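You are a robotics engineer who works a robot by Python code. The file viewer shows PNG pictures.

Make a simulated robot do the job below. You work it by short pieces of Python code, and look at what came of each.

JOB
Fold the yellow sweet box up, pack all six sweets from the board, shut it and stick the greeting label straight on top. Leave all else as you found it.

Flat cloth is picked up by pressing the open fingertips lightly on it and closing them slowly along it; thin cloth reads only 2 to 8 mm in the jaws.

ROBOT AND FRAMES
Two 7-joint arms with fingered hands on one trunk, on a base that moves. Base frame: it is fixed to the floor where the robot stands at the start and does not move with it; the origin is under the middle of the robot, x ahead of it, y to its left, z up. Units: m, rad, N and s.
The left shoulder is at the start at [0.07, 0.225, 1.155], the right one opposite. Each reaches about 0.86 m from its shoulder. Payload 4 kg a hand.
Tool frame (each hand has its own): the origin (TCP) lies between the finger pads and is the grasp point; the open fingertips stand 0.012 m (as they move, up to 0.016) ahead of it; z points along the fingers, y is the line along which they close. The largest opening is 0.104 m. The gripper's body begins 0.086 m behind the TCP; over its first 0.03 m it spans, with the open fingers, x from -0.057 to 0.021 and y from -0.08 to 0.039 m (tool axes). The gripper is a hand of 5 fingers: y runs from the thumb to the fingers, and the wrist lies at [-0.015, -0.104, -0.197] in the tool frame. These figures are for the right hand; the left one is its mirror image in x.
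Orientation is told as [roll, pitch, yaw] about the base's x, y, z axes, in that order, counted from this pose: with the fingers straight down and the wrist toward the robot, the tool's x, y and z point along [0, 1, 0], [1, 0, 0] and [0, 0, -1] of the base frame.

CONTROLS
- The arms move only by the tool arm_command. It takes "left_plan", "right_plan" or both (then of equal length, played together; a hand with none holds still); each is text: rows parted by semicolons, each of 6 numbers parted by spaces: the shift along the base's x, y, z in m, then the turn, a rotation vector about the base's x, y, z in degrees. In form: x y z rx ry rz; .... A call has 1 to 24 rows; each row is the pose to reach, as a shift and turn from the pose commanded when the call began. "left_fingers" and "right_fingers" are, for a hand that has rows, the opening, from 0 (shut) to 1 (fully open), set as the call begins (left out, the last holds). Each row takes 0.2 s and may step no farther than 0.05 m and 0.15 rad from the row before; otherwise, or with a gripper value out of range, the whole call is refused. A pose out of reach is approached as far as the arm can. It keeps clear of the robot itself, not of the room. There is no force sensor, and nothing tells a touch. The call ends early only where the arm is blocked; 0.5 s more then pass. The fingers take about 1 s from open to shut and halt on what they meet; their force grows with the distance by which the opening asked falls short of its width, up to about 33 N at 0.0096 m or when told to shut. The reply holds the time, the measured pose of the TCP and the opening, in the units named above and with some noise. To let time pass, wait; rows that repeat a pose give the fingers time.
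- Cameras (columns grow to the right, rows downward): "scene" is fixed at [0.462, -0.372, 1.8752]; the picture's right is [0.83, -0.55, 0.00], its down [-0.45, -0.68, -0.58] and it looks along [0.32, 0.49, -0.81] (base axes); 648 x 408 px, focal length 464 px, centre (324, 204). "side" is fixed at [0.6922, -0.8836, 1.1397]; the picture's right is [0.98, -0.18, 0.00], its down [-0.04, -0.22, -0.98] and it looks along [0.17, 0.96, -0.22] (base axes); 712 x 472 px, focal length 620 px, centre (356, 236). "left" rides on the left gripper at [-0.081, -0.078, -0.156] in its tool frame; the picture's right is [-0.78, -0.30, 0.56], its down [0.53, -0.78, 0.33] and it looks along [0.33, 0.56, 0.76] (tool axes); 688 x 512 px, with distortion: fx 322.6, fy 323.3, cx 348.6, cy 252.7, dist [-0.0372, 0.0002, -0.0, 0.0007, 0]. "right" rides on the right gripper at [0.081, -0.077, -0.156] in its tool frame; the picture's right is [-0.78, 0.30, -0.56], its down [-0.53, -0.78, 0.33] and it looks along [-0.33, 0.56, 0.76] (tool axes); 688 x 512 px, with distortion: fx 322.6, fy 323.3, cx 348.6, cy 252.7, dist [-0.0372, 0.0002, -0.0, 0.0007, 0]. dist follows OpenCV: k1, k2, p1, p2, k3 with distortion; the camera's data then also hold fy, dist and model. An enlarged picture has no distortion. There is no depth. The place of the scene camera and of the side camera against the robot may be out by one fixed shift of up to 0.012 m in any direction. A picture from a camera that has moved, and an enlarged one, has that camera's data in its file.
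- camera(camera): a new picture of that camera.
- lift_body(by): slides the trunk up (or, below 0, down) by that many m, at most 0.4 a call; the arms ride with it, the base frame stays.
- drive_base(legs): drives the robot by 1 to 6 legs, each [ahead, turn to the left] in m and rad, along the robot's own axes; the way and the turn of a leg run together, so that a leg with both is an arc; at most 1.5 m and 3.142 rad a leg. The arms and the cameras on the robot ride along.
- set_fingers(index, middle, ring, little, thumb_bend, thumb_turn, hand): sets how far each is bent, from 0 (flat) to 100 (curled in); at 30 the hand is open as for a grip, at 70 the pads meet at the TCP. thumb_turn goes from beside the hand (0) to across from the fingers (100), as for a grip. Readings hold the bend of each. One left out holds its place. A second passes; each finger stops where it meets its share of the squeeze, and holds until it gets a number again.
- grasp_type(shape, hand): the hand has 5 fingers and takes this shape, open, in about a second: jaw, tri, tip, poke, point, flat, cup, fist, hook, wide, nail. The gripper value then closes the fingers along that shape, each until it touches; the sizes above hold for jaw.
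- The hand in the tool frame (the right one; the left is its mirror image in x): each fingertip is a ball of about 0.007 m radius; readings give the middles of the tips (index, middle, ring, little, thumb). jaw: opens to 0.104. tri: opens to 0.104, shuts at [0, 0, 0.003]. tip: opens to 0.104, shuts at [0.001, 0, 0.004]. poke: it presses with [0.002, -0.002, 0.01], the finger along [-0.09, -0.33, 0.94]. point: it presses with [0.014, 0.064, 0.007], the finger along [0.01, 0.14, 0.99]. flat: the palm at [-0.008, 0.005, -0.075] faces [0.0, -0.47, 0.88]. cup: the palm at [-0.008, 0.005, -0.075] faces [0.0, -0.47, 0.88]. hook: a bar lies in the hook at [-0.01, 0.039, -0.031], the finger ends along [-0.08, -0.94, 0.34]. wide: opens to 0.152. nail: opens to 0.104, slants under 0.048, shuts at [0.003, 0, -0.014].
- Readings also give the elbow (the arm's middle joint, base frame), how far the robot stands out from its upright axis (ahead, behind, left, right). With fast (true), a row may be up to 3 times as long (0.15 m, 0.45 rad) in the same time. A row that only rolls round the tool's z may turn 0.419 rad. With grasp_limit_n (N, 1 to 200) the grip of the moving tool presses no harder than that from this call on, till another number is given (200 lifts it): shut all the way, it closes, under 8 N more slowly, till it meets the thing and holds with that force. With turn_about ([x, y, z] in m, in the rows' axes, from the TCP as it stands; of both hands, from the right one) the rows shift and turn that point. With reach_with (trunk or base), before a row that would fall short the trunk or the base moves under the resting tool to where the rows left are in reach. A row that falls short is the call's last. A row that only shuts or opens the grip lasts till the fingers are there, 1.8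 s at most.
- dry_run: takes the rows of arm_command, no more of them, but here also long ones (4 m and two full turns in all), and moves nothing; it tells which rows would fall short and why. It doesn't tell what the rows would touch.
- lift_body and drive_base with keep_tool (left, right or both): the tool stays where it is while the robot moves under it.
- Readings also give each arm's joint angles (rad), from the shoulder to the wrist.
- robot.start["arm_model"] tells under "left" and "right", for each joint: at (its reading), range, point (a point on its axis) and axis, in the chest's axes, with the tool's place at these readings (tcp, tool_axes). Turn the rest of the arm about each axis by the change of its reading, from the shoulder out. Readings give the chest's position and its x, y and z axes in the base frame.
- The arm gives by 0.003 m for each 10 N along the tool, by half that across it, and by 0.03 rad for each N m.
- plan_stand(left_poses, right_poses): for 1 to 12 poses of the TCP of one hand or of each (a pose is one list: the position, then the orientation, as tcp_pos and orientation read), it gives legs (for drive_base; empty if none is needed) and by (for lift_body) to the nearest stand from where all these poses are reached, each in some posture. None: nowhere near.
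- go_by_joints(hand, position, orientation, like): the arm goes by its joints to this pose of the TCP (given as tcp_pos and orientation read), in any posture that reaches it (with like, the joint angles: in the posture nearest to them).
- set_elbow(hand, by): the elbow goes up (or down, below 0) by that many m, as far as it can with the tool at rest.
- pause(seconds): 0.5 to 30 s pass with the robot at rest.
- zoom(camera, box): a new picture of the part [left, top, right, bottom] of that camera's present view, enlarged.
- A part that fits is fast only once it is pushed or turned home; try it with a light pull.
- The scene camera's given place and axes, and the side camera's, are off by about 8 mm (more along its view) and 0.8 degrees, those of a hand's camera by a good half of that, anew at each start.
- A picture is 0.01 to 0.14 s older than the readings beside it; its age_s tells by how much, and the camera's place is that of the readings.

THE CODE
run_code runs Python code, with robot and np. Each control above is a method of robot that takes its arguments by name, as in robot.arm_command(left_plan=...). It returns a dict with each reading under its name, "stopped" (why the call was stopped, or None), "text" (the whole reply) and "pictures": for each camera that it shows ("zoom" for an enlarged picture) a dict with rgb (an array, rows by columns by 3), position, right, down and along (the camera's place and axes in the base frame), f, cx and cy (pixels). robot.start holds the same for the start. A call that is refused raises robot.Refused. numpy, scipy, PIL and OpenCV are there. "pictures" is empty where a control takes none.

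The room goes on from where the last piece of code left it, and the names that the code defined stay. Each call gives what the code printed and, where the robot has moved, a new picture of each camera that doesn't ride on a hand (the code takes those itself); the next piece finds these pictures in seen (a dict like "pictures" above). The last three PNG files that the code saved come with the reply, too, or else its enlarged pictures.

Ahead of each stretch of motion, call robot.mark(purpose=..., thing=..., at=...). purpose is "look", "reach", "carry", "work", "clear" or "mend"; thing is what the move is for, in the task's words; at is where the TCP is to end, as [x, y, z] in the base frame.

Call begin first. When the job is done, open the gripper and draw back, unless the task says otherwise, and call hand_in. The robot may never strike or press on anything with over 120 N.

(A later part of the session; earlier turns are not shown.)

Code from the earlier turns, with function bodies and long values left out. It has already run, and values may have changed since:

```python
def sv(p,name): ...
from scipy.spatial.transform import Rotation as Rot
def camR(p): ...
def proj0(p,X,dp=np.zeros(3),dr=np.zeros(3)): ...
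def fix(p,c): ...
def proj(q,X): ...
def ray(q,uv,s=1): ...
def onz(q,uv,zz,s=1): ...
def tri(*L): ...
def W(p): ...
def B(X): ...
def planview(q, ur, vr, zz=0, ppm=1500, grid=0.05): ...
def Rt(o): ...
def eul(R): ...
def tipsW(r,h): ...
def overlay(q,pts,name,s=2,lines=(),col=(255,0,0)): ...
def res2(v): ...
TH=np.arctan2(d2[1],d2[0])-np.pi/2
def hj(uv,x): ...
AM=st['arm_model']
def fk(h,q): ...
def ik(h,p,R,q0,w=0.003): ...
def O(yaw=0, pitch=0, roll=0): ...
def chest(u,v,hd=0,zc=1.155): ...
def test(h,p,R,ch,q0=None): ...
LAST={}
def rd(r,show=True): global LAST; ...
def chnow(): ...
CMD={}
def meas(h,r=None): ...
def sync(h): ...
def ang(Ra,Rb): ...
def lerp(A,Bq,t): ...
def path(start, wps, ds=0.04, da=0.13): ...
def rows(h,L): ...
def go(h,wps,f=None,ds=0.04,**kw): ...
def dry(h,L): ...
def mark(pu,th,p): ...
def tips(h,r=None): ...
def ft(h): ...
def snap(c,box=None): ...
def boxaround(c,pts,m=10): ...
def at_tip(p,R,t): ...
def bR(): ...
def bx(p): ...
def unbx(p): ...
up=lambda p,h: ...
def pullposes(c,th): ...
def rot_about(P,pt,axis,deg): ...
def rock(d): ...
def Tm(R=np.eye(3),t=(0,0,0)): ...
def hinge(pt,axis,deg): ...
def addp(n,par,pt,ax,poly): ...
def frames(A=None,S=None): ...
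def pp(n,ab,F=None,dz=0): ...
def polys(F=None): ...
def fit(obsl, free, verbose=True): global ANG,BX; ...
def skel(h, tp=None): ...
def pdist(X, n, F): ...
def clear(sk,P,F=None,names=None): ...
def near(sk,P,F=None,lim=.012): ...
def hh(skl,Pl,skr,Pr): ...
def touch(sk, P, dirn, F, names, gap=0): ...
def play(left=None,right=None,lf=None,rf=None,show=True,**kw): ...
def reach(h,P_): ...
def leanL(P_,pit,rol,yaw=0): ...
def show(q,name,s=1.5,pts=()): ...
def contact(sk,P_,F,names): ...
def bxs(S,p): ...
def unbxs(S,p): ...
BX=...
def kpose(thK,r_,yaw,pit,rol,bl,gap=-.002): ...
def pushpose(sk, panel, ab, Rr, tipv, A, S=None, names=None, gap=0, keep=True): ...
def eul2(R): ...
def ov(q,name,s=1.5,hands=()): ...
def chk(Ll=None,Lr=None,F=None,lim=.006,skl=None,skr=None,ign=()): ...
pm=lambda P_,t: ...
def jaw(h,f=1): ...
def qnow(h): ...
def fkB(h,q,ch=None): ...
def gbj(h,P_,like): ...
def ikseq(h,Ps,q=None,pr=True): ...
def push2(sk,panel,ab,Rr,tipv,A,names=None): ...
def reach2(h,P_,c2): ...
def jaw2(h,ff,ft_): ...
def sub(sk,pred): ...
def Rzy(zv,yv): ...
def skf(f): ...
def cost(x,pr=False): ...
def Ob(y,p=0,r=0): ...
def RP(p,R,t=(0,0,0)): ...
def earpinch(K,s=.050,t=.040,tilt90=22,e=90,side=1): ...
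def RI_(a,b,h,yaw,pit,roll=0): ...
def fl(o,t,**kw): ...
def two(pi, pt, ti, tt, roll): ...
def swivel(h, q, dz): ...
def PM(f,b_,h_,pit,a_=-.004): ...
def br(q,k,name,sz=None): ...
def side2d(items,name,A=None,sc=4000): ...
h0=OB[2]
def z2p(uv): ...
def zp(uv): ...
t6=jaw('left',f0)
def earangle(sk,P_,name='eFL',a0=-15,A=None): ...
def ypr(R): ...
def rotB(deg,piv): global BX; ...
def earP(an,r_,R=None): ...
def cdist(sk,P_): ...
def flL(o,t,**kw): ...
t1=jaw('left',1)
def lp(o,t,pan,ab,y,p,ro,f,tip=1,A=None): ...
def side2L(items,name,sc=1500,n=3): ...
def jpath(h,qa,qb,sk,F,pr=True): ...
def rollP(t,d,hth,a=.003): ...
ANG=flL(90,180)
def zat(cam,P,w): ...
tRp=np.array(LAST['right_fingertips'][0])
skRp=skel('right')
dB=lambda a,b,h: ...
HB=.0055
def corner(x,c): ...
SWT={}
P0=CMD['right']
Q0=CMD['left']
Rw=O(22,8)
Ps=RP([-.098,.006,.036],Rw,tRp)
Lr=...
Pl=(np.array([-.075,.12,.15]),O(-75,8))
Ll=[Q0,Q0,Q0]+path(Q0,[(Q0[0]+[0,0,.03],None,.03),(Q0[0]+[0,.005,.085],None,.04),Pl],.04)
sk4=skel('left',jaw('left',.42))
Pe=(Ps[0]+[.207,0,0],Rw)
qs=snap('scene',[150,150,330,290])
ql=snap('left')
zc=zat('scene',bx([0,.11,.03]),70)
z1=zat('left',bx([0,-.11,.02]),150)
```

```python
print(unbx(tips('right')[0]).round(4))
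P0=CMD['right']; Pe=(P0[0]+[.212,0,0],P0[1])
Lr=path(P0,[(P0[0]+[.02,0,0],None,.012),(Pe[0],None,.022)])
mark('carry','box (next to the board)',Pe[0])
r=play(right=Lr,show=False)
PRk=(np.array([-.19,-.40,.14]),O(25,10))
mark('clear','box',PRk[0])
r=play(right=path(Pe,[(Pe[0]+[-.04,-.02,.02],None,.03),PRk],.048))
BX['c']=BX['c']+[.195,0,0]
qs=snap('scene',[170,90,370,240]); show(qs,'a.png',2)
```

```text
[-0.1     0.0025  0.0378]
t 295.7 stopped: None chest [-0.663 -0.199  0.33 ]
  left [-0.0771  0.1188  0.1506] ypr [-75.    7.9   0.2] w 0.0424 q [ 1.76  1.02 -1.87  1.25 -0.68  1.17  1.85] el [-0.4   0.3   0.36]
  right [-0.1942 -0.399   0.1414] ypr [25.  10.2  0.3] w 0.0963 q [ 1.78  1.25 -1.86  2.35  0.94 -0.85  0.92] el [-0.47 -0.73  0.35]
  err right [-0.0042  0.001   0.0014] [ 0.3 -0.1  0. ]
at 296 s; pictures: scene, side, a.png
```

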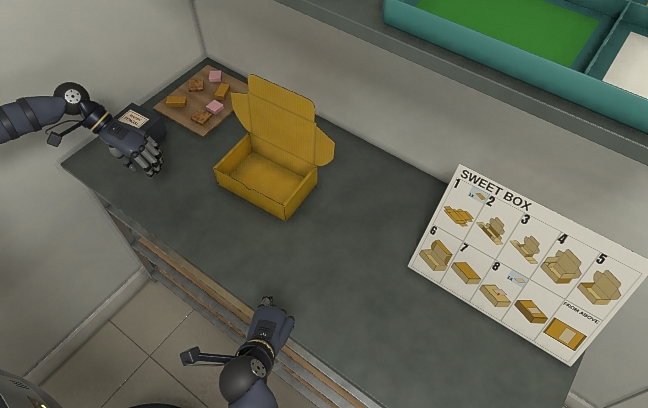

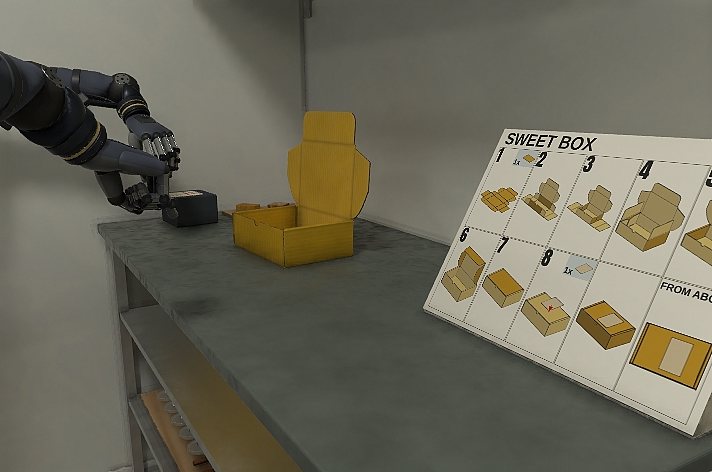

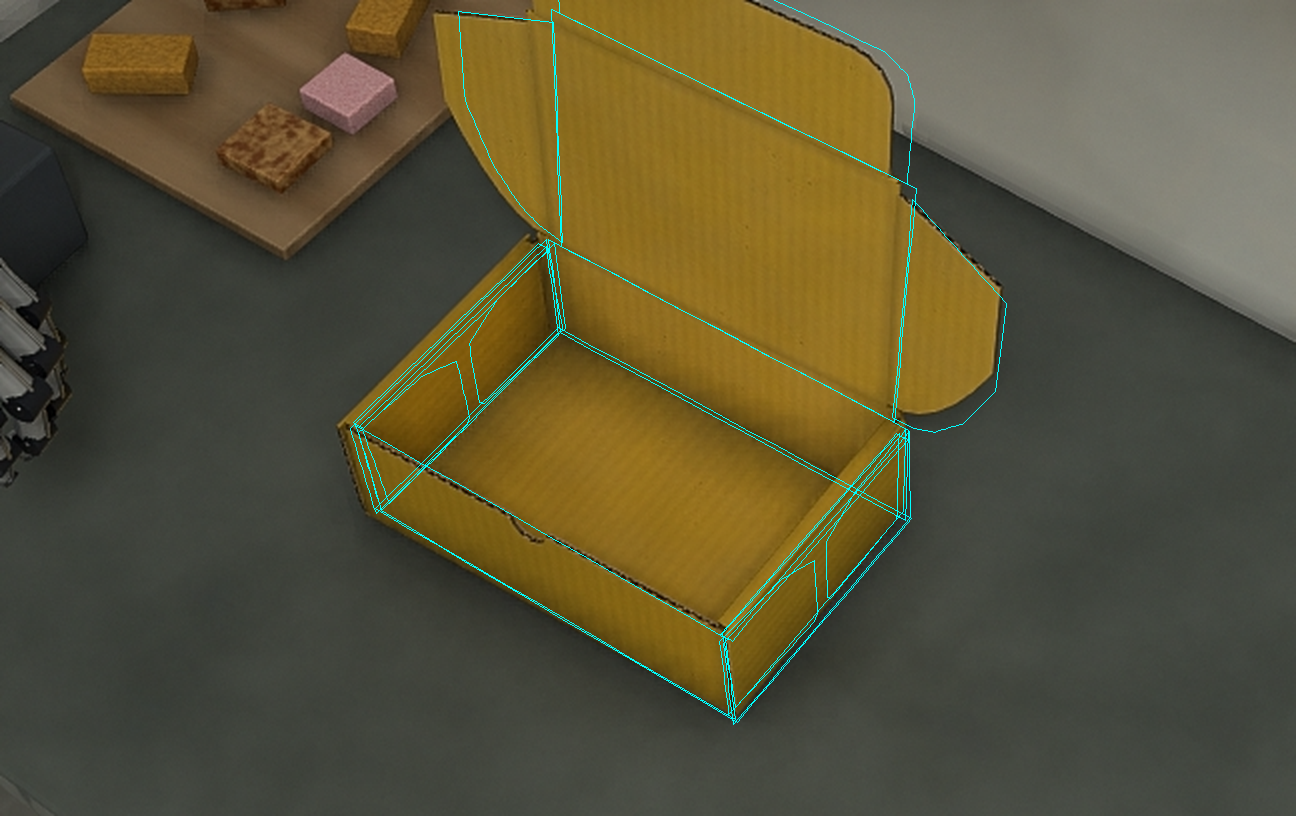

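```python
qd=snap('side',[210,90,400,280]); 
fit([(qs,2,'oR',(-.0775,-.118),(730,719),-.003),(qs,2,'oR',(.0775,-.118),(903,505),-.003),(qs,2,'oL',(-.0775,.189),(338,426),-.003),(qs,2,'oL',(.0775,.189),(528,234),-.003),(qs,2,'oL',(-.0775,.118),(367,512),-.003),(qs,2,'lid',(.296,-.107),(899,181))],['u','v','th','lid'])
qa=qnow('left')
for p_,y,pt in [((-.13,.0,.16),-45,8),((-.13,.02,.16),-45,15),((-.10,.0,.17),-45,10),((-.13,.0,.16),-30,10)]:
    Pk=(np.array(p_),O(y,pt)); qb,e,el,wr=test('left',Pk[0],Pk[1],chnow(),np.array([1.4,.8,-1.4,1.8,1.1,-1.2,.5])); print(qb.round(2),round(e,4),el.round(2),wr.round(2))
jpath('left',qa,qb,sk4,frames())
def simdrive(legs,p0,h0_):
    p=np.array(p0,float);h=h0_;out=[]
    for d,t in legs:
        for i in range(10): p=p+d/10*np.array([np.cos(h+t/20),np.sin(h+t/20)]); h+=t/10; out.append((p.copy(),h))
    return out
b0=B([.0499,-.0035,0])[:2]; hd0=.33-TH if abs(TH)<1 else .33-np.radians(TH); print(b0,np.degrees(hd0))
legs=[[.03,.38],[.19,0],[.03,-.93]]
tr_=simdrive(legs,b0,hd0); print(tr_[-1][0].round(3),np.degrees(tr_[-1][1]).round(1))
def ride(X,st):
    R_=lambda a:np.array([[np.cos(a),-np.sin(a)],[np.sin(a),np.cos(a)]]); return st[0]+R_(st[1]-hd0)@(np.array(X[:2])-b0)
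for st in tr_[9::2]: print(st[0].round(2),round(np.degrees(st[1])),'Ltcp',ride(Pk[0],st).round(2),'Lel',ride(el,st).round(2),'R',ride(PRk[0]+[.06,.03,0],st).round(2))
```

```text
{'u': np.float64(159.6), 'v': np.float64(-63.8), 'th': np.float64(4.5), 'lid': np.float64(-3.4)} res mm [2.5 2.4 1.3 0.5 2.7 0.3]
[ 1.33  1.13 -1.25  1.97  1.48 -0.92  0.05] 0.0001 [-0.44  0.32  0.3 ] [-0.21  0.1   0.34]
[ 1.28  1.24 -1.25  1.99  1.56 -0.74 -0.07] 0.0001 [-0.47  0.33  0.3 ] [-0.23  0.14  0.32]
[ 1.32  1.07 -1.21  1.87  1.51 -0.92 -0.02] 0.0001 [-0.42  0.31  0.3 ] [-0.19  0.11  0.35]
[ 1.36  1.15 -1.3   2.09  1.16 -0.94  0.52] 0.0 [-0.44  0.32  0.3 ] [-0.24  0.08  0.34]
0.0 [-0.077  0.12   0.152] [-75.   8.   0.] counter (0.1368, 'th2')
0.1 [-0.051  0.066  0.182] [-76.  22.   8.] oL (0.1441, 'ring3')
0.2 [-0.028  0.028  0.218] [-75.  33.  14.] oL (0.1557, 'th2')
0.3 [-0.01   0.007  0.251] [-71.  43.  18.] F (0.1719, 'th2')
0.4 [ 0.004 -0.001  0.275] [-63.  50.  18.] F (0.1859, 'th2')
0.5 [0.012 0.    0.284] [-51.  52.  13.] F (0.1912, 'th2')
0.6 [0.011 0.004 0.277] [-39.  50.   7.] F (0.1863, 'th2')
0.7 [-0.002  0.007  0.255] [-30.  44.   2.] F (0.1761, 'th2')
0.8 [-0.029  0.007  0.225] [-26.  34.   0.] F (0.1727, 'th2')
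0.9 [-0.072  0.003  0.191] [-26.  23.  -0.] F (0.1615, 'ring3')
1.0 [-0.13 -0.    0.16] [-30.  10.   0.] counter (0.1442, 'th2')
[-0.6588 -0.2006] -0.5410160183788782
[-0.424 -0.129] -32.1
[-0.63 -0.2 ] 21 Ltcp [-0.21  0.19] Lel [-0.62  0.37] R [-0.08 -0.16]
[-0.59 -0.18] 21 Ltcp [-0.18  0.2 ] Lel [-0.58  0.38] R [-0.04 -0.14]
[-0.56 -0.17] 21 Ltcp [-0.14  0.21] Lel [-0.55  0.4 ] R [-0.   -0.13]
[-0.52 -0.15] 21 Ltcp [-0.11  0.23] Lel [-0.51  0.41] R [ 0.03 -0.12]
[-0.49 -0.14] 21 Ltcp [-0.07  0.24] Lel [-0.48  0.42] R [ 0.07 -0.1 ]
[-0.45 -0.13] 21 Ltcp [-0.04  0.26] Lel [-0.44  0.44] R [ 0.1  -0.09]
[-0.45 -0.12] 11 Ltcp [0.03 0.17] Lel [-0.33  0.43] R [ 0.1  -0.19]
[-0.44 -0.12] 0 Ltcp [0.09 0.08] Lel [-0.23  0.4 ] R [ 0.09 -0.29]
[-0.43 -0.12] -11 Ltcp [ 0.12 -0.02] Lel [-0.13  0.35] R [ 0.06 -0.39]
[-0.43 -0.13] -21 Ltcp [ 0.14 -0.13] Lel [-0.04  0.28] R [ 0.   -0.47]
[-0.42 -0.13] -32 Ltcp [ 0.13 -0.23] Lel [0.03 0.2 ] R [-0.06 -0.55]
at 296 s; pictures: 586_zoom.png
```

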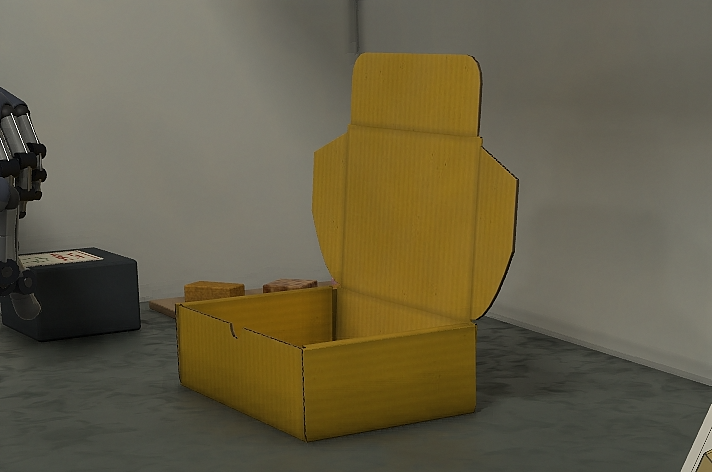

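```python
q=snap('scene'); br(q,1.2,'a.png',(1296,816))
q2=snap('side'); br(q2,1.2,'b.png',(1068,708))
planview(snap('scene',[100,20,400,260]),(-0.2,0.48),(-0.3,0.5),zz=0.005,ppm=1400).save('c.png')
rd(LAST); print(BX,ANG)
```

```text
t 295.7 stopped: None chest [-0.663 -0.199  0.33 ]
  left [-0.0771  0.1188  0.1506] ypr [-75.    7.9   0.2] w 0.0424 q [ 1.76  1.02 -1.87  1.25 -0.68  1.17  1.85] el [-0.4   0.3   0.36]
  right [-0.1942 -0.399   0.1414] ypr [25.  10.2  0.3] w 0.0963 q [ 1.78  1.25 -1.86  2.35  0.94 -0.85  0.92] el [-0.47 -0.73  0.35]
{'c': array([ 0.1596, -0.0638,  0.    ]), 'th': np.float64(4.532623648340564), 'tilt': 0} {'base': 0.0, 'F': 90, 'K': 87, 'lid': np.float64(-3.429035264449764), 'tuck': 0, 'eFR': 88, 'eKR': 88, 'oR': 90, 'bR': 90, 'iR': 90, 'wR': 10, 'eFL': 90, 'eKL': 90, 'oL': 90, 'bL': 90.0, 'iL': 90.0, 'wL': 0.0}
at 296 s; pictures: a.png, b.png, c.png
```

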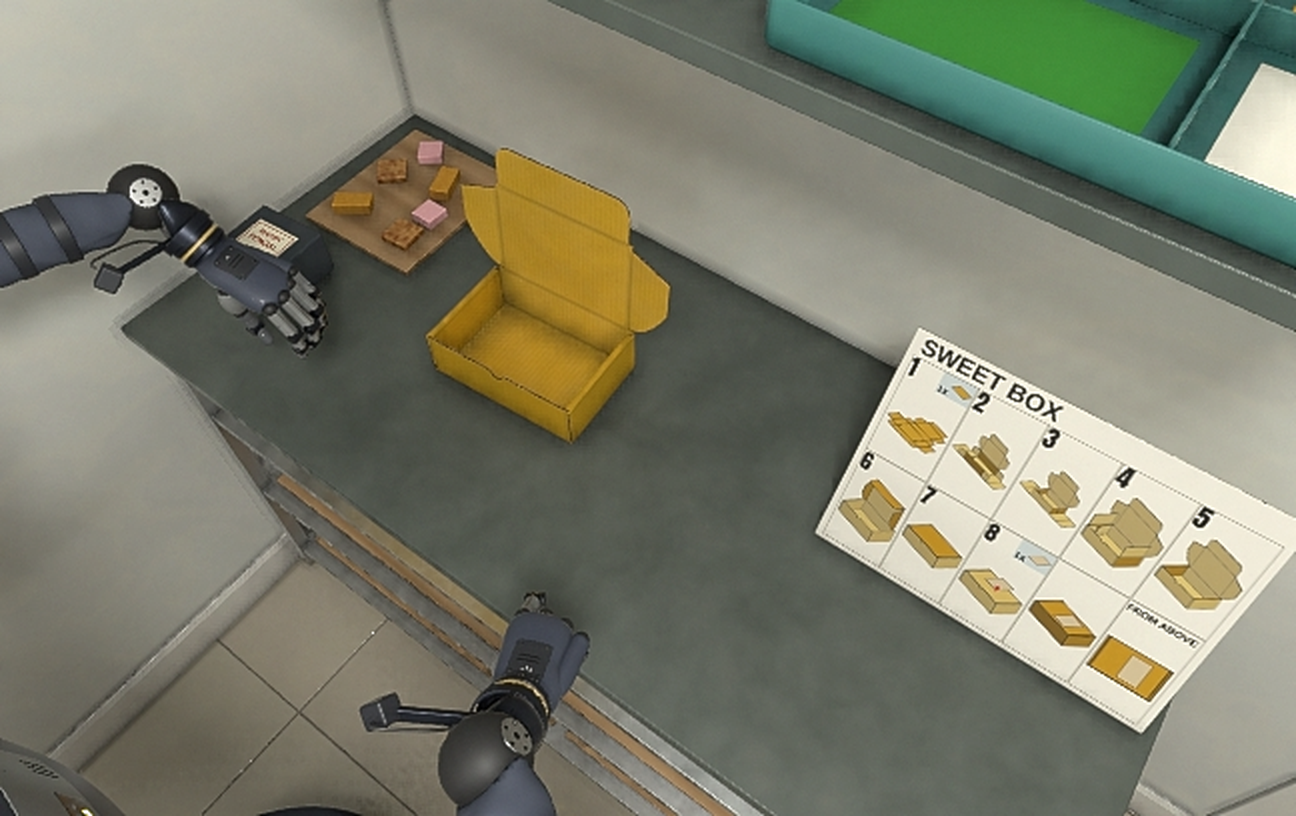

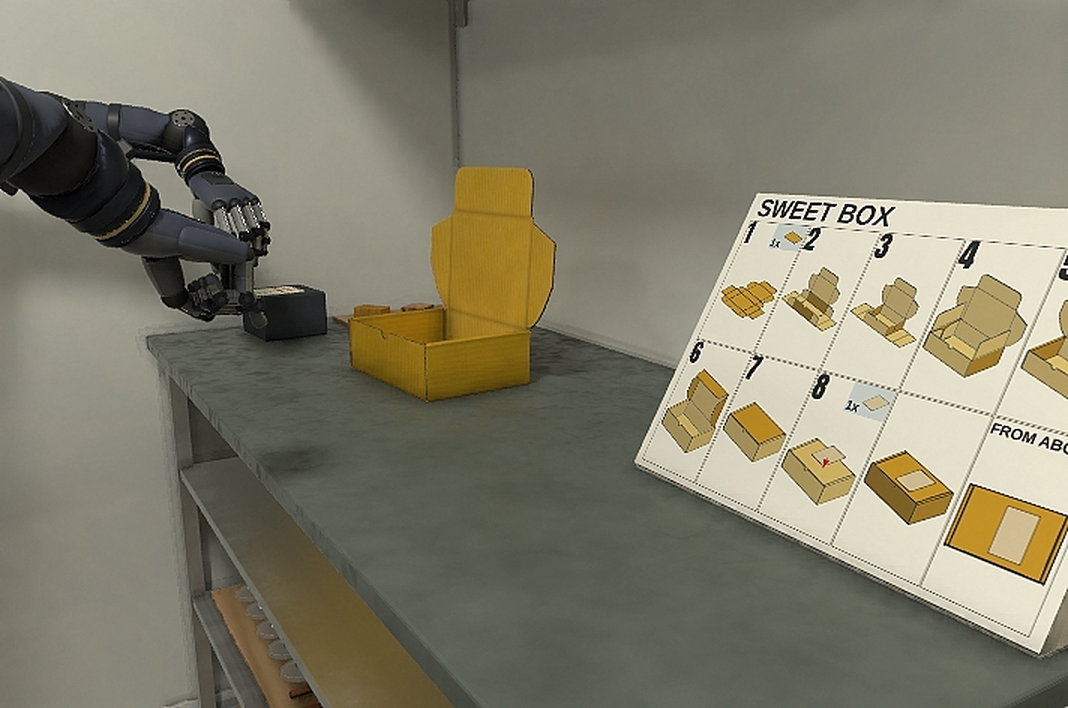

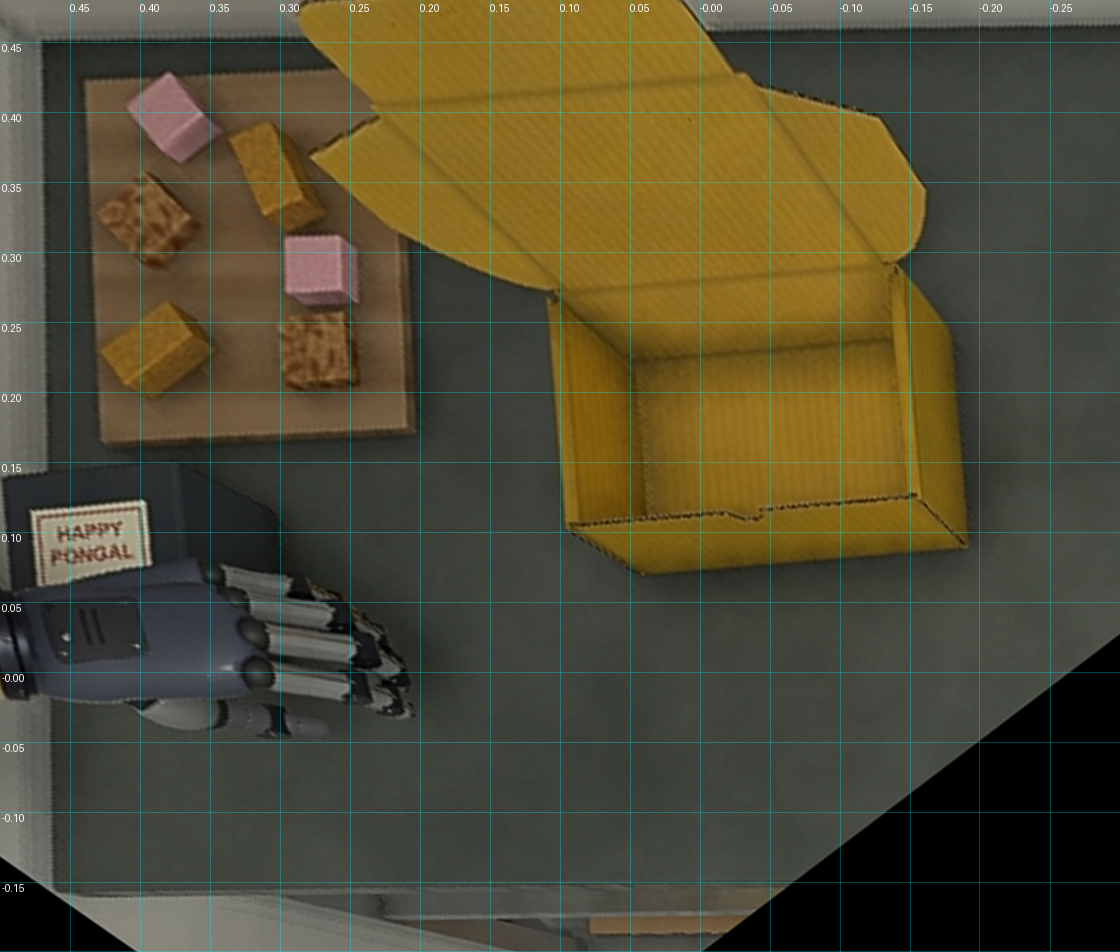

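```python
print(AM['left']['range']); print(LAST['chest axes'], LAST.get('trunk travel'), [k for k in LAST.keys()])
print(chnow(), SWT)
def chS(u,v,hd,h=0.33): return np.array([u,v,h]), Rot.from_euler('z',hd,degrees=True).as_matrix()
S_=chS(-.428,-.123,-32)
qn=np.array([1.36,1.15,-1.3,2.09,1.16,-.94,.52]); qp=qnow('left')
for nm,q0 in (('nat',qn),('pos',qp)):
    print(nm)
    q=q0
    for k,yw in (('B1',-85),('B1',-40),('P1',0),('Y2',23),('Y1',36),('B2',43),('P2',39)):
        x=SWT[k]; q,e,el,wr=test('left',(x[0],x[1],HB+.0125),O(yw,0),S_,q); print(k,yw,q.round(2),round(e,4),el.round(2),wr.round(2))
    for yw in (0,-45,-90):
        q,e,el,wr=test('left',(.16,-.06,.012),O(yw,0),S_,q); print('box',yw,q.round(2),round(e,4),el.round(2),wr.round(2))
print(t1,t6)
```

```text
[[-1.15192, 2.96706], [-0.40143, 2.56563], [-2.56563, 2.56563], [0.03491, 2.51327], [-2.86234, 2.86234], [-2.00713, 2.00713], [-3.00197, 3.00197]]
[[0.9446, 0.3283, 0.0004], [-0.3283, 0.9446, 0.0002], [-0.0003, -0.0003, 1.0]] None ['stopped', 'text', 'clock', 'left_tcp_pos', 'left_orientation', 'left_gripper_width', 'left_shape', 'left_bend', 'left_fingertips', 'left_joint angles', 'left_elbow', 'right_tcp_pos', 'right_orientation', 'right_gripper_width', 'right_shape', 'right_bend', 'right_fingertips', 'right_joint angles', 'right_elbow', "right joints allow a turn about the tool's z of", 'trunk travel left (down, up)', 'robot x, y, heading', 'stands out', 'chest position', 'chest axes', 'pictures']
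(array([-0.6625, -0.1988,  0.3304]), array([[ 1.    ,  0.0049, -0.0004],
       [-0.0049,  1.    , -0.0002],
       [ 0.0004,  0.0002,  1.    ]])) {'P2': array([ 0.3903,  0.3677, 38.948 ,  0.0381,  0.039 ,  0.0144]), 'B2': array([ 0.3191,  0.3871, 42.9429,  0.0462,  0.047 ,  0.0103]), 'Y2': array([ 0.3472,  0.2927, 23.3312,  0.0584,  0.0303,  0.0186]), 'Y1': array([ 0.2238,  0.3755, 36.1142,  0.0293,  0.0591,  0.0198]), 'P1': array([0.2823, 0.2634, 1.5543, 0.0383, 0.038 , 0.0146]), 'B1': array([0.2254, 0.267 , 5.0901, 0.0468, 0.0453, 0.0111])}
nat
B1 -85 [ 1.01  1.54 -1.47  0.84  2.54 -1.36 -1.87] 0.0003 [-0.05  0.3   0.32] [0.23 0.37 0.22]
B1 -40 [ 0.88  1.81 -1.5   1.34  2.6  -0.63 -1.18] 0.0001 [-0.11  0.33  0.37] [0.16 0.35 0.22]
P1 0 [ 0.88  1.73 -1.39  1.44  1.46 -0.48  0.45] 0.0005 [-0.1   0.32  0.35] [0.18 0.28 0.22]
Y2 23 [ 0.97  1.52 -1.32  1.14  1.2  -0.73  0.85] 0.0001 [-0.05  0.29  0.31] [0.25 0.27 0.22]
Y1 36 [ 0.95  1.87 -1.56  1.5   1.08 -0.64  1.27] 0.0001 [-0.13  0.34  0.38] [0.13 0.33 0.22]
B2 43 [ 1.04  1.57 -1.47  1.03  1.2  -0.79  1.06] 0.0001 [-0.06  0.3   0.32] [0.23 0.33 0.22]
P2 39 [ 1.14  1.26 -1.39  0.53  1.31 -0.79  0.68] 0.0002 [0.01 0.23 0.28] [0.3  0.31 0.22]
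box 0 [ 1.04  1.32 -1.41  2.16  0.6  -1.31  1.59] 0.0002 [-0.01  0.25  0.28] [ 0.06 -0.05  0.21]
box -45 [ 1.05  1.48 -1.43  2.05  0.99 -0.68  0.58] 0.0002 [-0.04  0.29  0.31] [0.1  0.02 0.21]
box -90 [ 0.96  1.4  -1.25  1.75  1.93 -0.84 -0.91] 0.0002 [-0.02  0.27  0.29] [0.17 0.04 0.21]
pos
B1 -85 [ 1.55  1.54 -2.05  0.84 -0.56  1.35  1.25] 0.0001 [-0.05  0.29  0.32] [0.23 0.37 0.22]
B1 -40 [ 1.4   1.82 -1.84  1.34 -0.83  0.71  2.12] 0.0002 [-0.13  0.34  0.34] [0.16 0.35 0.22]
P1 0 [-0.38  1.99 -0.66  1.44 -0.43  0.07  2.8 ] 0.0004 [-0.04  0.26  0.44] [0.18 0.28 0.22]
Y2 23 [-0.97  2.22 -0.48  1.14  0.11  0.13  2.98] 0.0001 [0.04 0.17 0.42] [0.25 0.27 0.22]
Y1 36 [-0.53  2.15 -0.91  1.5   0.1  -0.09  2.98] 0.0001 [-0.02  0.22  0.47] [0.13 0.33 0.22]
B2 43 [-1.13  2.25 -0.71  1.04  0.59  0.23  2.98] 0.0021 [0.05 0.16 0.4 ] [0.23 0.33 0.22]
P2 39 [-1.13  2.17 -0.51  0.91  0.4   0.2   2.98] 0.0344 [0.04 0.18 0.39] [0.26 0.32 0.22]
box 0 [-0.85  2.55 -0.    2.16  0.55 -0.73  2.55] 0.0001 [0.03 0.07 0.5 ] [ 0.06 -0.04  0.21]
box -45 [-0.72  2.25 -0.1   2.05 -0.05 -0.24  2.11] 0.0001 [0.01 0.17 0.47] [0.1  0.02 0.21]
box -90 [-0.84  2.08  0.13  1.75 -0.25  0.47  1.58] 0.0001 [0.02 0.2  0.43] [0.17 0.04 0.21]
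[[-0.006  0.059  0.003]
 [ 0.011  0.059  0.004]
 [ 0.028  0.06   0.   ]
 [ 0.043  0.057 -0.019]
 [-0.    -0.06   0.002]] [[-0.006   0.0382  0.0072]
 [ 0.011   0.0382  0.0078]
 [ 0.0276  0.0392  0.0038]
 [ 0.0426  0.0382 -0.0124]
 [-0.     -0.0392  0.0062]]
at 296 s; pictures: none, as the robot has not moved
```

```python
b0=np.array([-.659,-.2006]); hd0=np.radians(-.4)
print(LAST['robot x, y, heading'], B(np.r_[LAST['robot x, y, heading'][:2],0])[:2], np.degrees(LAST['robot x, y, heading'][2])-19.45, LAST['stands out'])
legs=[[.0,.315],[.215,0],[.035,-.865]]
st=simdrive(legs,b0,hd0); print(st[-1][0],np.degrees(st[-1][1]))
for Pk in [((-.15,-.02,.16),O(-25,15)),((-.14,-.05,.16),O(-25,15))]:
  for q0 in ([1.36,1.15,-1.3,2.09,1.16,-.94,.52],[.9,.7,-.9,2.09,.9,-1.2,.7],[.7,.5,-.6,2.09,.9,-1.4,.7]):
    q,e,el,wr=test('left',Pk[0],Pk[1],chnow(),np.array(q0))
    E=np.array([ride(el,s) for s in st]); T=np.array([ride(Pk[0],s) for s in st])
    print(q.round(2),round(e,4),el.round(2),'max elbow v',E[:,1].max().round(3),'max u elbow',E[:,0].max().round(3),'tcp maxu',T[:,0].max().round(3),'end',T[-1].round(3))
T=np.array([ride(LAST and meas('right')[0],s) for s in st]); print(T[::3].round(2))
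E=np.array([ride(B(LAST['right_elbow']),s) for s in st]); print(E[::3].round(2))
```

```text
[0.0499, -0.0035, 0.33] [-0.6588 -0.2006] -0.5423927606828336 [0.648, 0.27, 0.565, 0.601]
[-0.4205 -0.1396] -31.912678732195275
[ 1.29  1.16 -1.28  2.25  0.9  -0.96  0.81] 0.0001 [-0.45  0.32  0.3 ] max elbow v 0.426 max u elbow 0.034 tcp maxu 0.113 end [ 0.108 -0.252]
[ 0.87  1.05 -0.78  2.25  0.88 -1.14  0.64] 0.0 [-0.45  0.3   0.23] max elbow v 0.41 max u elbow 0.025 tcp maxu 0.113 end [ 0.108 -0.252]
[ 0.64  0.85 -0.46  2.25  0.84 -1.33  0.47] 0.0 [-0.44  0.27  0.16] max elbow v 0.377 max u elbow 0.009 tcp maxu 0.113 end [ 0.108 -0.252]
[ 1.3   1.05 -1.28  2.22  0.85 -1.03  0.86] 0.0001 [-0.41  0.3   0.29] max elbow v 0.418 max u elbow 0.051 tcp maxu 0.111 end [ 0.101 -0.283]
[ 0.91  0.93 -0.82  2.22  0.82 -1.22  0.67] 0.0 [-0.42  0.28  0.21] max elbow v 0.397 max u elbow 0.038 tcp maxu 0.111 end [ 0.101 -0.283]
[ 0.71  0.76 -0.55  2.22  0.76 -1.38  0.51] 0.0 [-0.42  0.24  0.16] max elbow v 0.363 max u elbow 0.019 tcp maxu 0.111 end [ 0.101 -0.283]
[[-0.19 -0.38]
 [-0.17 -0.34]
 [-0.16 -0.29]
 [-0.16 -0.25]
 [-0.09 -0.23]
 [-0.03 -0.21]
 [ 0.03 -0.19]
 [ 0.04 -0.26]
 [ 0.   -0.39]
 [-0.07 -0.49]]
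[[-0.45 -0.73]
 [-0.41 -0.71]
 [-0.36 -0.68]
 [-0.32 -0.65]
 [-0.25 -0.63]
 [-0.19 -0.61]
 [-0.13 -0.59]
 [-0.19 -0.63]
 [-0.31 -0.68]
 [-0.45 -0.7 ]]
at 296 s; pictures: none, as the robot has not moved
```

```python
Pk=(np.array([-.14,-.04,.16]),O(-25,15))
qk,e,el,wr=test('left',Pk[0],Pk[1],chnow(),np.array([.7,.5,-.6,2.09,.9,-1.4,.7])); print(qk.round(2),el)
skl=skel('left'); skr=skel('right')
jpath('left',qnow('left'),qk,skl,frames())
for s in np.linspace(0,1,6):
    o=fkB('left',qnow('left')+(qk-qnow('left'))*s); print(o[1][3].round(2),o[1][5].round(2),hh(skl,o[0],skr,meas('right')))
legs=[[.0,.37],[.21,0],[.035,-.92]]
st=simdrive(legs,b0,hd0); print(st[-1][0],np.degrees(st[-1][1]), max(ride(el,s)[1] for s in st))
```

```text
[ 0.69  0.79 -0.52  2.22  0.79 -1.36  0.49] [-0.4235  0.2516  0.1574]
0.0 [-0.077  0.12   0.152] [-75.   8.   0.] counter (0.1405, 'th2')
0.1 [-0.043  0.04   0.177] [-78.  22.  10.] F (0.1415, 'ring3')
0.2 [-0.018 -0.021  0.213] [-79.  35.  18.] F (0.1499, 'th2')
0.3 [-0.001 -0.06   0.249] [-76.  46.  23.] F (0.1691, 'th2')
0.4 [ 0.011 -0.078  0.276] [-67.  54.  23.] F (0.1872, 'th2')
0.5 [ 0.016 -0.081  0.287] [-52.  58.  16.] F (0.1954, 'th2')
0.6 [ 0.012 -0.076  0.279] [-36.  56.   6.] F (0.1921, 'th2')
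0.7 [-0.004 -0.067  0.257] [-25.  49.  -1.] F (0.1838, 'th2')
0.8 [-0.035 -0.059  0.226] [-20.  39.  -2.] F (0.1836, 'th2')
0.9 [-0.081 -0.051  0.191] [-21.  27.  -2.] counter (0.171, 'th2')
1.0 [-0.14 -0.04  0.16] [-25.  15.  -0.] counter (0.1461, 'th2')
[-0.4   0.3   0.36] [-0.1   0.25  0.33] (0.434, 'mid1', 'idx3')
[-0.39  0.29  0.33] [-0.1   0.16  0.31] (0.33, 'idx3', 'idx3')
[-0.38  0.28  0.29] [-0.13  0.09  0.3 ] (0.321, 'idx3', 'idx2')
[-0.38  0.27  0.24] [-0.17  0.05  0.3 ] (0.294, 'cam', 'cam')
[-0.4   0.26  0.2 ] [-0.22  0.03  0.31] (0.264, 'cam', 'cam')
[-0.42  0.25  0.16] [-0.27  0.04  0.32] (0.256, 'cam', 'cam')
[-0.4291 -0.1293] -31.912678732195282 0.38073291566792156
at 296 s; pictures: none, as the robot has not moved
```

```python
mark('reach','the sweets on the board',Pk[0])
r=gbj('left',Pk,qk)
r=rd(robot.grasp_type(shape='tri',hand='left')); ft('left')
```

```text
t 299.4 stopped: None chest [-0.661 -0.2    0.332]
  left [-0.1408 -0.0406  0.1598] ypr [-25.1  15.   -0. ] w 0.0425 q [ 0.69  0.79 -0.52  2.23  0.78 -1.36  0.5 ] el [-0.43  0.25  0.16]
  right [-0.1922 -0.397   0.1409] ypr [24.9  9.9  0.2] w 0.0963 q [ 1.82  1.24 -1.91  2.34  0.93 -0.84  0.92] el [-0.48 -0.73  0.36]
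t 300.3 stopped: None chest [-0.661 -0.2    0.332]
  left [-0.1403 -0.0406  0.1603] ypr [-24.9  15.    0. ] w 0.0975 q [ 0.69  0.79 -0.52  2.23  0.78 -1.36  0.5 ] el [-0.42  0.25  0.16]
  right [-0.1922 -0.3968  0.141 ] ypr [24.9  9.9  0.2] w 0.0963 q [ 1.82  1.24 -1.91  2.34  0.93 -0.84  0.92] el [-0.48 -0.73  0.36]
left tri [31.0, 30.0, 93.0, 93.0, 34.0, 98.0] [[-0.0078, 0.0569, 0.0025], [0.0085, 0.0576, 0.004], [0.0252, -0.0073, -0.0518], [0.0359, -0.0091, -0.0562], [0.0007, -0.0589, 0.0023]]
at 301 s; pictures: scene, side
```

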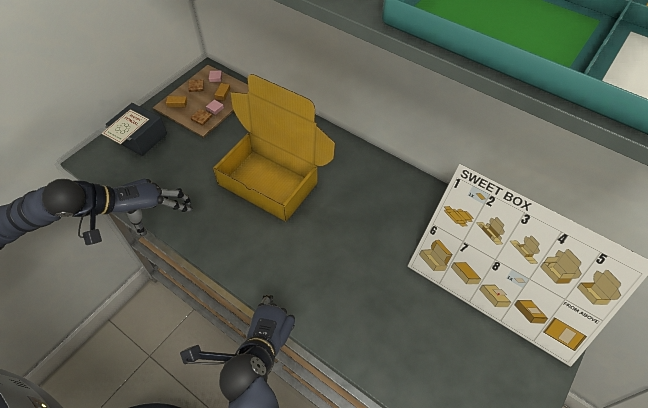

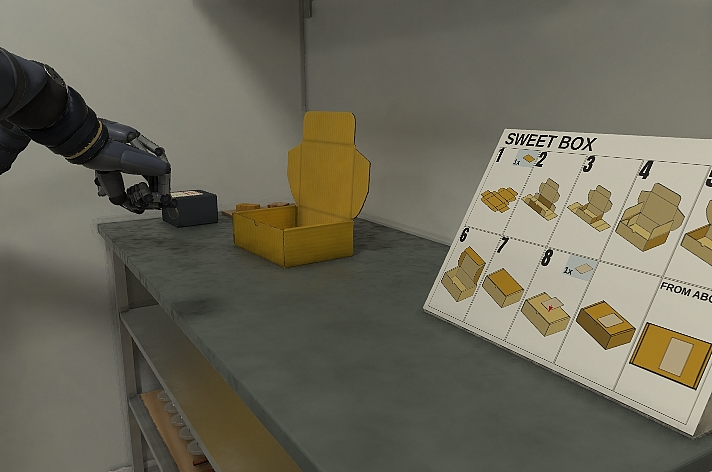

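```python
TRI=np.array(LAST['left_fingertips'])
mark('reach','the sweets on the board',(0.10,-0.27,0.16))
r=rd(robot.drive_base(legs=[[0,.375],[.21,0],[.035,-.925]])); print(r['text'][:600])
sync('left'); sync('right')
print(B(np.r_[LAST['robot x, y, heading'][:2],0])[:2], np.degrees(LAST['robot x, y, heading'][2])-19.45)
```

```text
t 306.4 stopped: None chest [-0.436 -0.127  0.331]
  left [ 0.0923 -0.2624  0.159 ] ypr [-56.2  15.   -0.1] w 0.0967 q [ 0.69  0.79 -0.52  2.22  0.78 -1.36  0.5 ] el [-0.    0.13  0.16]
  right [-0.1379 -0.5404  0.1404] ypr [-6.2  9.9  0.2] w 0.0963 q [ 1.82  1.24 -1.91  2.34  0.93 -0.84  0.92] el [-0.55 -0.68  0.36]
clock: 306.4
left_tcp_pos: [0.7787, 0.1883, 0.9826]
left_orientation: [-0.001, -0.261, -0.641]
left_gripper_width: 0.0967
left_shape: tri
left_bend: [31.0, 30.0, 95.0, 96.0, 35.0, 97.0]
left_fingertips: [[-0.0078, 0.0569, 0.0025], [0.008, 0.0591, 0.0039], [0.0241, -0.0071, -0.0547], [0.0358, -0.0082, -0.0611], [-0.0007, -0.0592, -0.0001]]
left_joint angles: [0.691, 0.787, -0.524, 2.225, 0.785, -1.365, 0.496]
left_elbow: [0.5588, 0.5296, 0.983]
right_tcp_pos: [0.6542, -0.1505, 0.964]
right_orientation: [0.003, -0.173, 0.231]
right_gripper_width: 0.0963
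right_shape: point
right_bend: [29.0, 100.
[-0.4387 -0.1278] -31.59670525677345
at 307 s; pictures: scene, side
```

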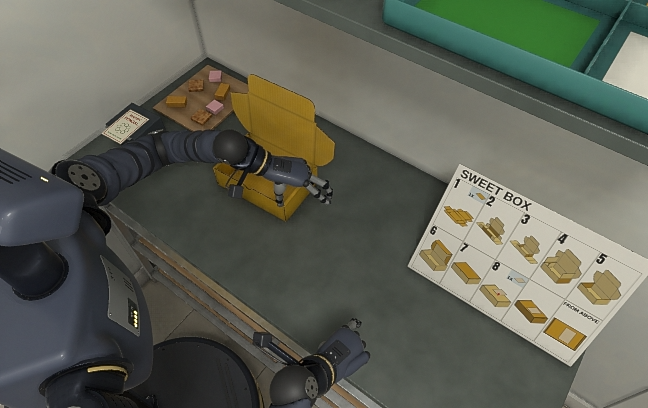

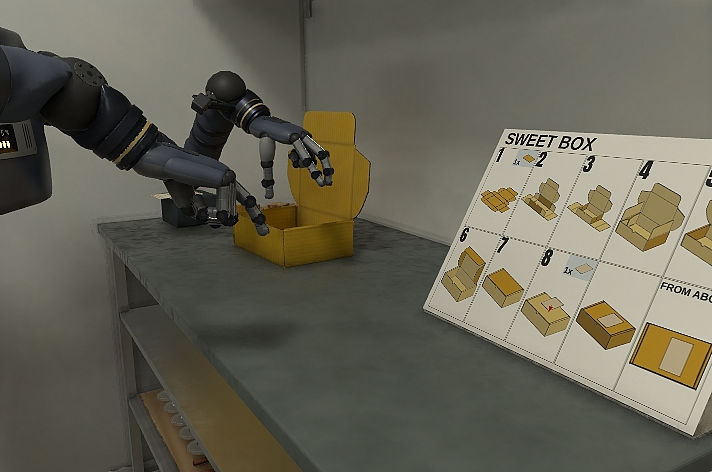

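```python
def triT(f):
    t=np.array([[-.0075,.0075+.051*f,.0038-.0013*f],[.0085,.0075+.0515*f,.004],[.024,-.007,-.055],[.036,-.008,-.061],[0,-.008-.0515*f,.003-.001*f]])
    t[[0,1,4],2]+=.004*4*f*(1-f); return t
def skT(f): return skel('left',triT(f))
F0=frames()
names=['F','K','iL','iR','lid','wL','wR','tuck','bL','bR']
def mincl(sk,P):
    c=clear(sk,P,F0,names); k=min(c,key=lambda k:c[k][0]); return c[k][0],k,c[k][1]
def ppose(a,b,yw,p=0,ro=0,hs=0.0):
    # sweet bottom centre at (a,b,hs); held 0.015 under TCP
    R=Ob(yw,p,ro); return (bx((a,b,hs))-R@np.array([0,0,.015]),R)
for w in (.029,.038,.046,.058):
    sk=skT((w+.008)/.103)
    for yw,p in ((0,0),(0,8),(0,-8),(0,14),(0,-14),(-90,0),(-90,8),(-90,-8)):
        A=[a for a in np.arange(-.06,.06,.002) if mincl(sk,ppose(a,0,yw,p,0,.004))[0]>.003]
        am=np.mean(A) if A else 0
        Bb=[b for b in np.arange(-.1,.1,.002) if mincl(sk,ppose(am,b,yw,p,0,.004))[0]>.003]
        print(w,yw,p,'a',np.round([min(A),max(A)],3) if A else None,'b',np.round([min(Bb),max(Bb)],3) if Bb else None, mincl(sk,ppose(min(A)-.003,0,yw,p,0,.004))[1:] if A else '',mincl(sk,ppose(max(A)+.003,0,yw,p,0,.004))[1:] if A else '')
```

```text
0.029 0 0 a [-0.03   0.018] b [-0.086  0.054] ('F', 'th1') ('K', 'mid1')
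0.029 0 8 a [-0.02   0.026] b [-0.086  0.054] ('F', 'th1') ('K', 'mid1')
0.029 0 -8 a [-0.038  0.012] b [-0.086  0.054] ('F', 'th2') ('K', 'mid1')
0.029 0 14 a [-0.012  0.032] b [-0.086  0.054] ('F', 'th1') ('K', 'mid1')
0.029 0 -14 a [-0.04   0.006] b [-0.086  0.054] ('F', 'th2') ('lid', 'palm')
0.029 -90 0 a [-0.05   0.018] b [-0.05   0.066] ('F', 'idx1') ('lid', 'palm')
0.029 -90 8 a [-0.052  0.018] b [-0.058  0.056] ('F', 'idx1') ('lid', 'palm')
0.029 -90 -8 a [-0.05   0.018] b [-0.044  0.074] ('F', 'idx1') ('lid', 'palm')
0.038 0 0 a [-0.028  0.016] b [-0.086  0.054] ('F', 'th1') ('K', 'mid1')
0.038 0 8 a [-0.018  0.024] b [-0.086  0.054] ('F', 'th1') ('K', 'mid1')
0.038 0 -8 a [-0.034  0.008] b [-0.086  0.054] ('F', 'th2') ('K', 'mid1')
0.038 0 14 a [-0.01  0.03] b [-0.086  0.054] ('F', 'th1') ('K', 'mid1')
0.038 0 -14 a [-0.034  0.004] b [-0.086  0.054] ('F', 'th2') ('K', 'mid1')
0.038 -90 0 a [-0.05   0.018] b [-0.048  0.064] ('F', 'idx1') ('lid', 'palm')
0.038 -90 8 a [-0.052  0.018] b [-0.056  0.054] ('F', 'idx1') ('lid', 'palm')
0.038 -90 -8 a [-0.05   0.018] b [-0.042  0.068] ('F', 'idx1') ('lid', 'palm')
0.046 0 0 a [-0.026  0.014] b [-0.086  0.054] ('F', 'th1') ('K', 'mid1')
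0.046 0 8 a [-0.018  0.022] b [-0.086  0.054] ('F', 'th1') ('K', 'mid1')
0.046 0 -8 a [-0.03   0.006] b [-0.086  0.054] ('F', 'th2') ('K', 'mid1')
0.046 0 14 a [-0.01   0.026] b [-0.086  0.054] ('F', 'th1') ('K', 'mid2')
0.046 0 -14 a [-0.03   0.002] b [-0.086  0.054] ('F', 'th2') ('K', 'mid1')
0.046 -90 0 a [-0.05   0.018] b [-0.046  0.062] ('F', 'idx1') ('lid', 'palm')
0.046 -90 8 a [-0.052  0.018] b [-0.054  0.052] ('F', 'idx1') ('lid', 'palm')
0.046 -90 -8 a [-0.05   0.018] b [-0.04   0.064] ('F', 'idx1') ('lid', 'palm')
0.058 0 0 a [-0.022  0.01 ] b [-0.086  0.054] ('F', 'th2') ('K', 'mid1')
0.058 0 8 a [-0.014  0.018] b [-0.086  0.054] ('F', 'th1') ('K', 'mid2')
0.058 0 -8 a [-0.024  0.004] b [-0.086  0.054] ('F', 'th2') ('K', 'mid1')
0.058 0 14 a [-0.008  0.022] b [-0.086  0.054] ('F', 'th1') ('K', 'mid2')
0.058 0 -14 a [-0.026 -0.002] b [-0.086  0.054] ('F', 'th2') ('K', 'mid1')
0.058 -90 0 a [-0.05   0.018] b [-0.042  0.058] ('F', 'idx1') ('lid', 'palm')
0.058 -90 8 a [-0.052  0.018] b [-0.05  0.05] ('F', 'idx1') ('lid', 'palm')
0.058 -90 -8 a [-0.05   0.018] b [-0.036  0.058] ('F', 'idx1') ('lid', 'palm')
at 307 s; pictures: none, as the robot has not moved
```

```python
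LAY={'B1':(-.036,.059,-90,0),'P1':(.012,.060,-90,0),'Y2':(-.004,-.081,0,0),'Y1':(-.034,.003,0,-4),'B2':(.012,-.039,0,0),'P2':(.024,.011,0,8)}
PY={'B1':-85,'P1':1.5,'Y2':23.3,'Y1':36,'B2':43,'P2':39}
P0=(np.array([.16,.25,.125]),O(-80,0))
q0,e,el,wr=test('left',P0[0],P0[1],chnow(),np.array([1.0,1.6,-1.5,1.2,2.4,-1.3,-1.7])); print(q0.round(2),e,el,wr)
jpath('left',qnow('left'),q0,skT(1),F0)
for s in np.linspace(0,1,6):
    o=fkB('left',qnow('left')+(q0-qnow('left'))*s); print(o[1][3].round(2),o[1][5].round(2))
q=q0
for k in LAY:
    x=SWT[k]; Pp=(np.array([x[0],x[1],HB+.015]),O(PY[k])); Pl=ppose(*LAY[k],0,.001)
    print(k); q=ikseq('left',[Pp,(Pp[0]+[0,0,.09],Pp[1]),(Pl[0]+[0,0,.09],Pl[1]),Pl],q)[-1]
```

```text
[ 1.08  1.87 -1.32  1.32  2.42 -1.32 -1.54] 2.336874881228285e-05 [-0.1493  0.3366  0.373 ] [0.1566 0.3555 0.3222]
0.0 [ 0.092 -0.262  0.16 ] [-56.  15.  -0.] oR (0.0748, 'th2')
0.1 [ 0.107 -0.224  0.121] [-64.   4.   5.] F (0.0377, 'th2')
0.2 [ 0.121 -0.177  0.093] [-70.  -5.   6.] F (0.0204, 'th2')
0.3 [ 0.134 -0.126  0.074] [-75. -13.   5.] eFR (-0.0084, 'idx3')
0.4 [ 0.144 -0.072  0.063] [-80. -18.   1.] bR (0.0243, 'mid1')
0.5 [ 0.152 -0.017  0.061] [-84. -20.  -3.] bL (0.0027, 'th2')
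0.6 [0.157 0.037 0.064] [-87. -19.  -6.] lid (0.0121, 'palm')
0.7 [0.161 0.089 0.073] [-87. -16.  -8.] wL (0.0035, 'palm')
0.8 [0.163 0.142 0.087] [-86. -11.  -8.] wL (-0.0008, 'palm')
0.9 [0.163 0.195 0.104] [-83.  -6.  -5.] wL (0.0427, 'mid1')
1.0 [0.16  0.25  0.125] [-80.   0.  -0.] wL (0.0838, 'mid2')
[0.   0.13 0.16] [ 0.02 -0.13  0.32]
[0.   0.19 0.21] [ 0.08 -0.1   0.3 ]
[-0.01  0.23  0.26] [ 0.15 -0.03  0.28]
[-0.04  0.28  0.3 ] [0.19 0.07 0.28]
[-0.09  0.31  0.34] [0.2  0.21 0.3 ]
[-0.15  0.34  0.37] [0.16 0.36 0.32]
B1
   [ 0.97  1.49 -1.38  0.75  2.49 -1.41 -1.87] 0.0001 [-0.05  0.29  0.31] 0.61
   [ 1.13  1.57 -1.23  0.85  2.28 -1.56 -1.69] 0.0 [-0.07  0.3   0.33] 0.6
   [ 1.11  1.67 -1.23  1.95  2.03 -0.96 -0.83] 0.0001 [-0.09  0.31  0.34] 0.392
   [ 0.98  1.6  -1.37  1.89  2.02 -0.73 -0.96] 0.0 [-0.08  0.3   0.33] 0.409
P1
   [ 0.95  1.7  -1.42  1.4   1.44 -0.52  0.46] 0.0003 [-0.1   0.32  0.35] 0.515
   [ 1.03  1.79 -1.24  1.46  1.48 -0.77  0.38] 0.0 [-0.12  0.33  0.36] 0.503
   [ 1.09  1.56 -1.17  1.75  2.04 -1.04 -0.9 ] 0.0001 [-0.07  0.3   0.33] 0.44
   [ 0.95  1.5  -1.28  1.69  2.07 -0.84 -1.05] 0.0 [-0.06  0.29  0.31] 0.455
Y2
   [ 0.96  1.48 -1.28  1.08  1.21 -0.75  0.79] 0.0003 [-0.05  0.28  0.31] 0.569
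   [ 1.1   1.54 -1.16  1.15  1.19 -0.98  0.7 ] 0.0 [-0.06  0.29  0.33] 0.558
   [ 1.2   1.03 -1.22  2.08  0.77 -1.7   1.55] 0.0001 [0.03 0.17 0.27] 0.358
   [ 1.04  1.01 -1.32  2.01  0.59 -1.54  1.64] 0.0 [0.02 0.17 0.24] 0.376
Y1
   [ 1.05  1.84 -1.6   1.46  1.09 -0.67  1.21] 0.0002 [-0.14  0.34  0.37] 0.504
   [ 1.09  1.94 -1.38  1.52  1.21 -0.89  1.01] 0.0 [-0.17  0.34  0.38] 0.492
   [ 1.27  1.34 -1.32  2.27  0.92 -1.57  1.55] 0.0001 [-0.02  0.25  0.31] 0.307
   [ 1.1   1.3  -1.45  2.2   0.69 -1.4   1.66] 0.0 [-0.01  0.24  0.28] 0.326
B2
   [ 1.05  1.52 -1.44  0.96  1.22 -0.8   1.01] 0.0002 [-0.06  0.29  0.32] 0.587
   [ 1.18  1.6  -1.29  1.03  1.14 -1.03  0.89] 0.0 [-0.08  0.3   0.33] 0.576
   [ 1.26  1.18 -1.3   2.11  0.82 -1.58  1.52] 0.0001 [0.01 0.21 0.29] 0.352
   [ 1.1   1.15 -1.4   2.04  0.63 -1.42  1.62] 0.0 [0.01 0.21 0.27] 0.371
P2
   [ 1.08  1.15 -1.07  0.35  1.14 -0.82  0.54] 0.0008 [0.01 0.21 0.27] 0.638
   [ 1.27  1.26 -1.07  0.53  1.02 -1.03  0.56] 0.0 [0.   0.23 0.3 ] 0.629
   [ 1.06  1.35 -1.17  2.22  0.64 -1.5   1.52] 0.0001 [-0.02  0.26  0.29] 0.321
   [ 0.9   1.29 -1.28  2.13  0.42 -1.36  1.66] 0.0 [-0.02  0.25  0.27] 0.345
at 307 s; pictures: none, as the robot has not moved
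```

```python
x=SWT['B1']; Pa=(np.array([x[0],x[1],.075]),O(-85))
L=path(CMD['left'],[((.075,-.02,.16),O(-63,10)),((.10,.17,.155),O(-76,4)),((.165,.245,.125),O(-83,0)),Pa],.045)
print(len(L),[ (i,near(skT(.6),P_,F0,.04)) for i,P_ in enumerate(L) if near(skT(.6),P_,F0,.04)])
dry('left',L)
```

```text
16 []
dry left 16 every row is in reach
at 309 s; pictures: scene, side
```

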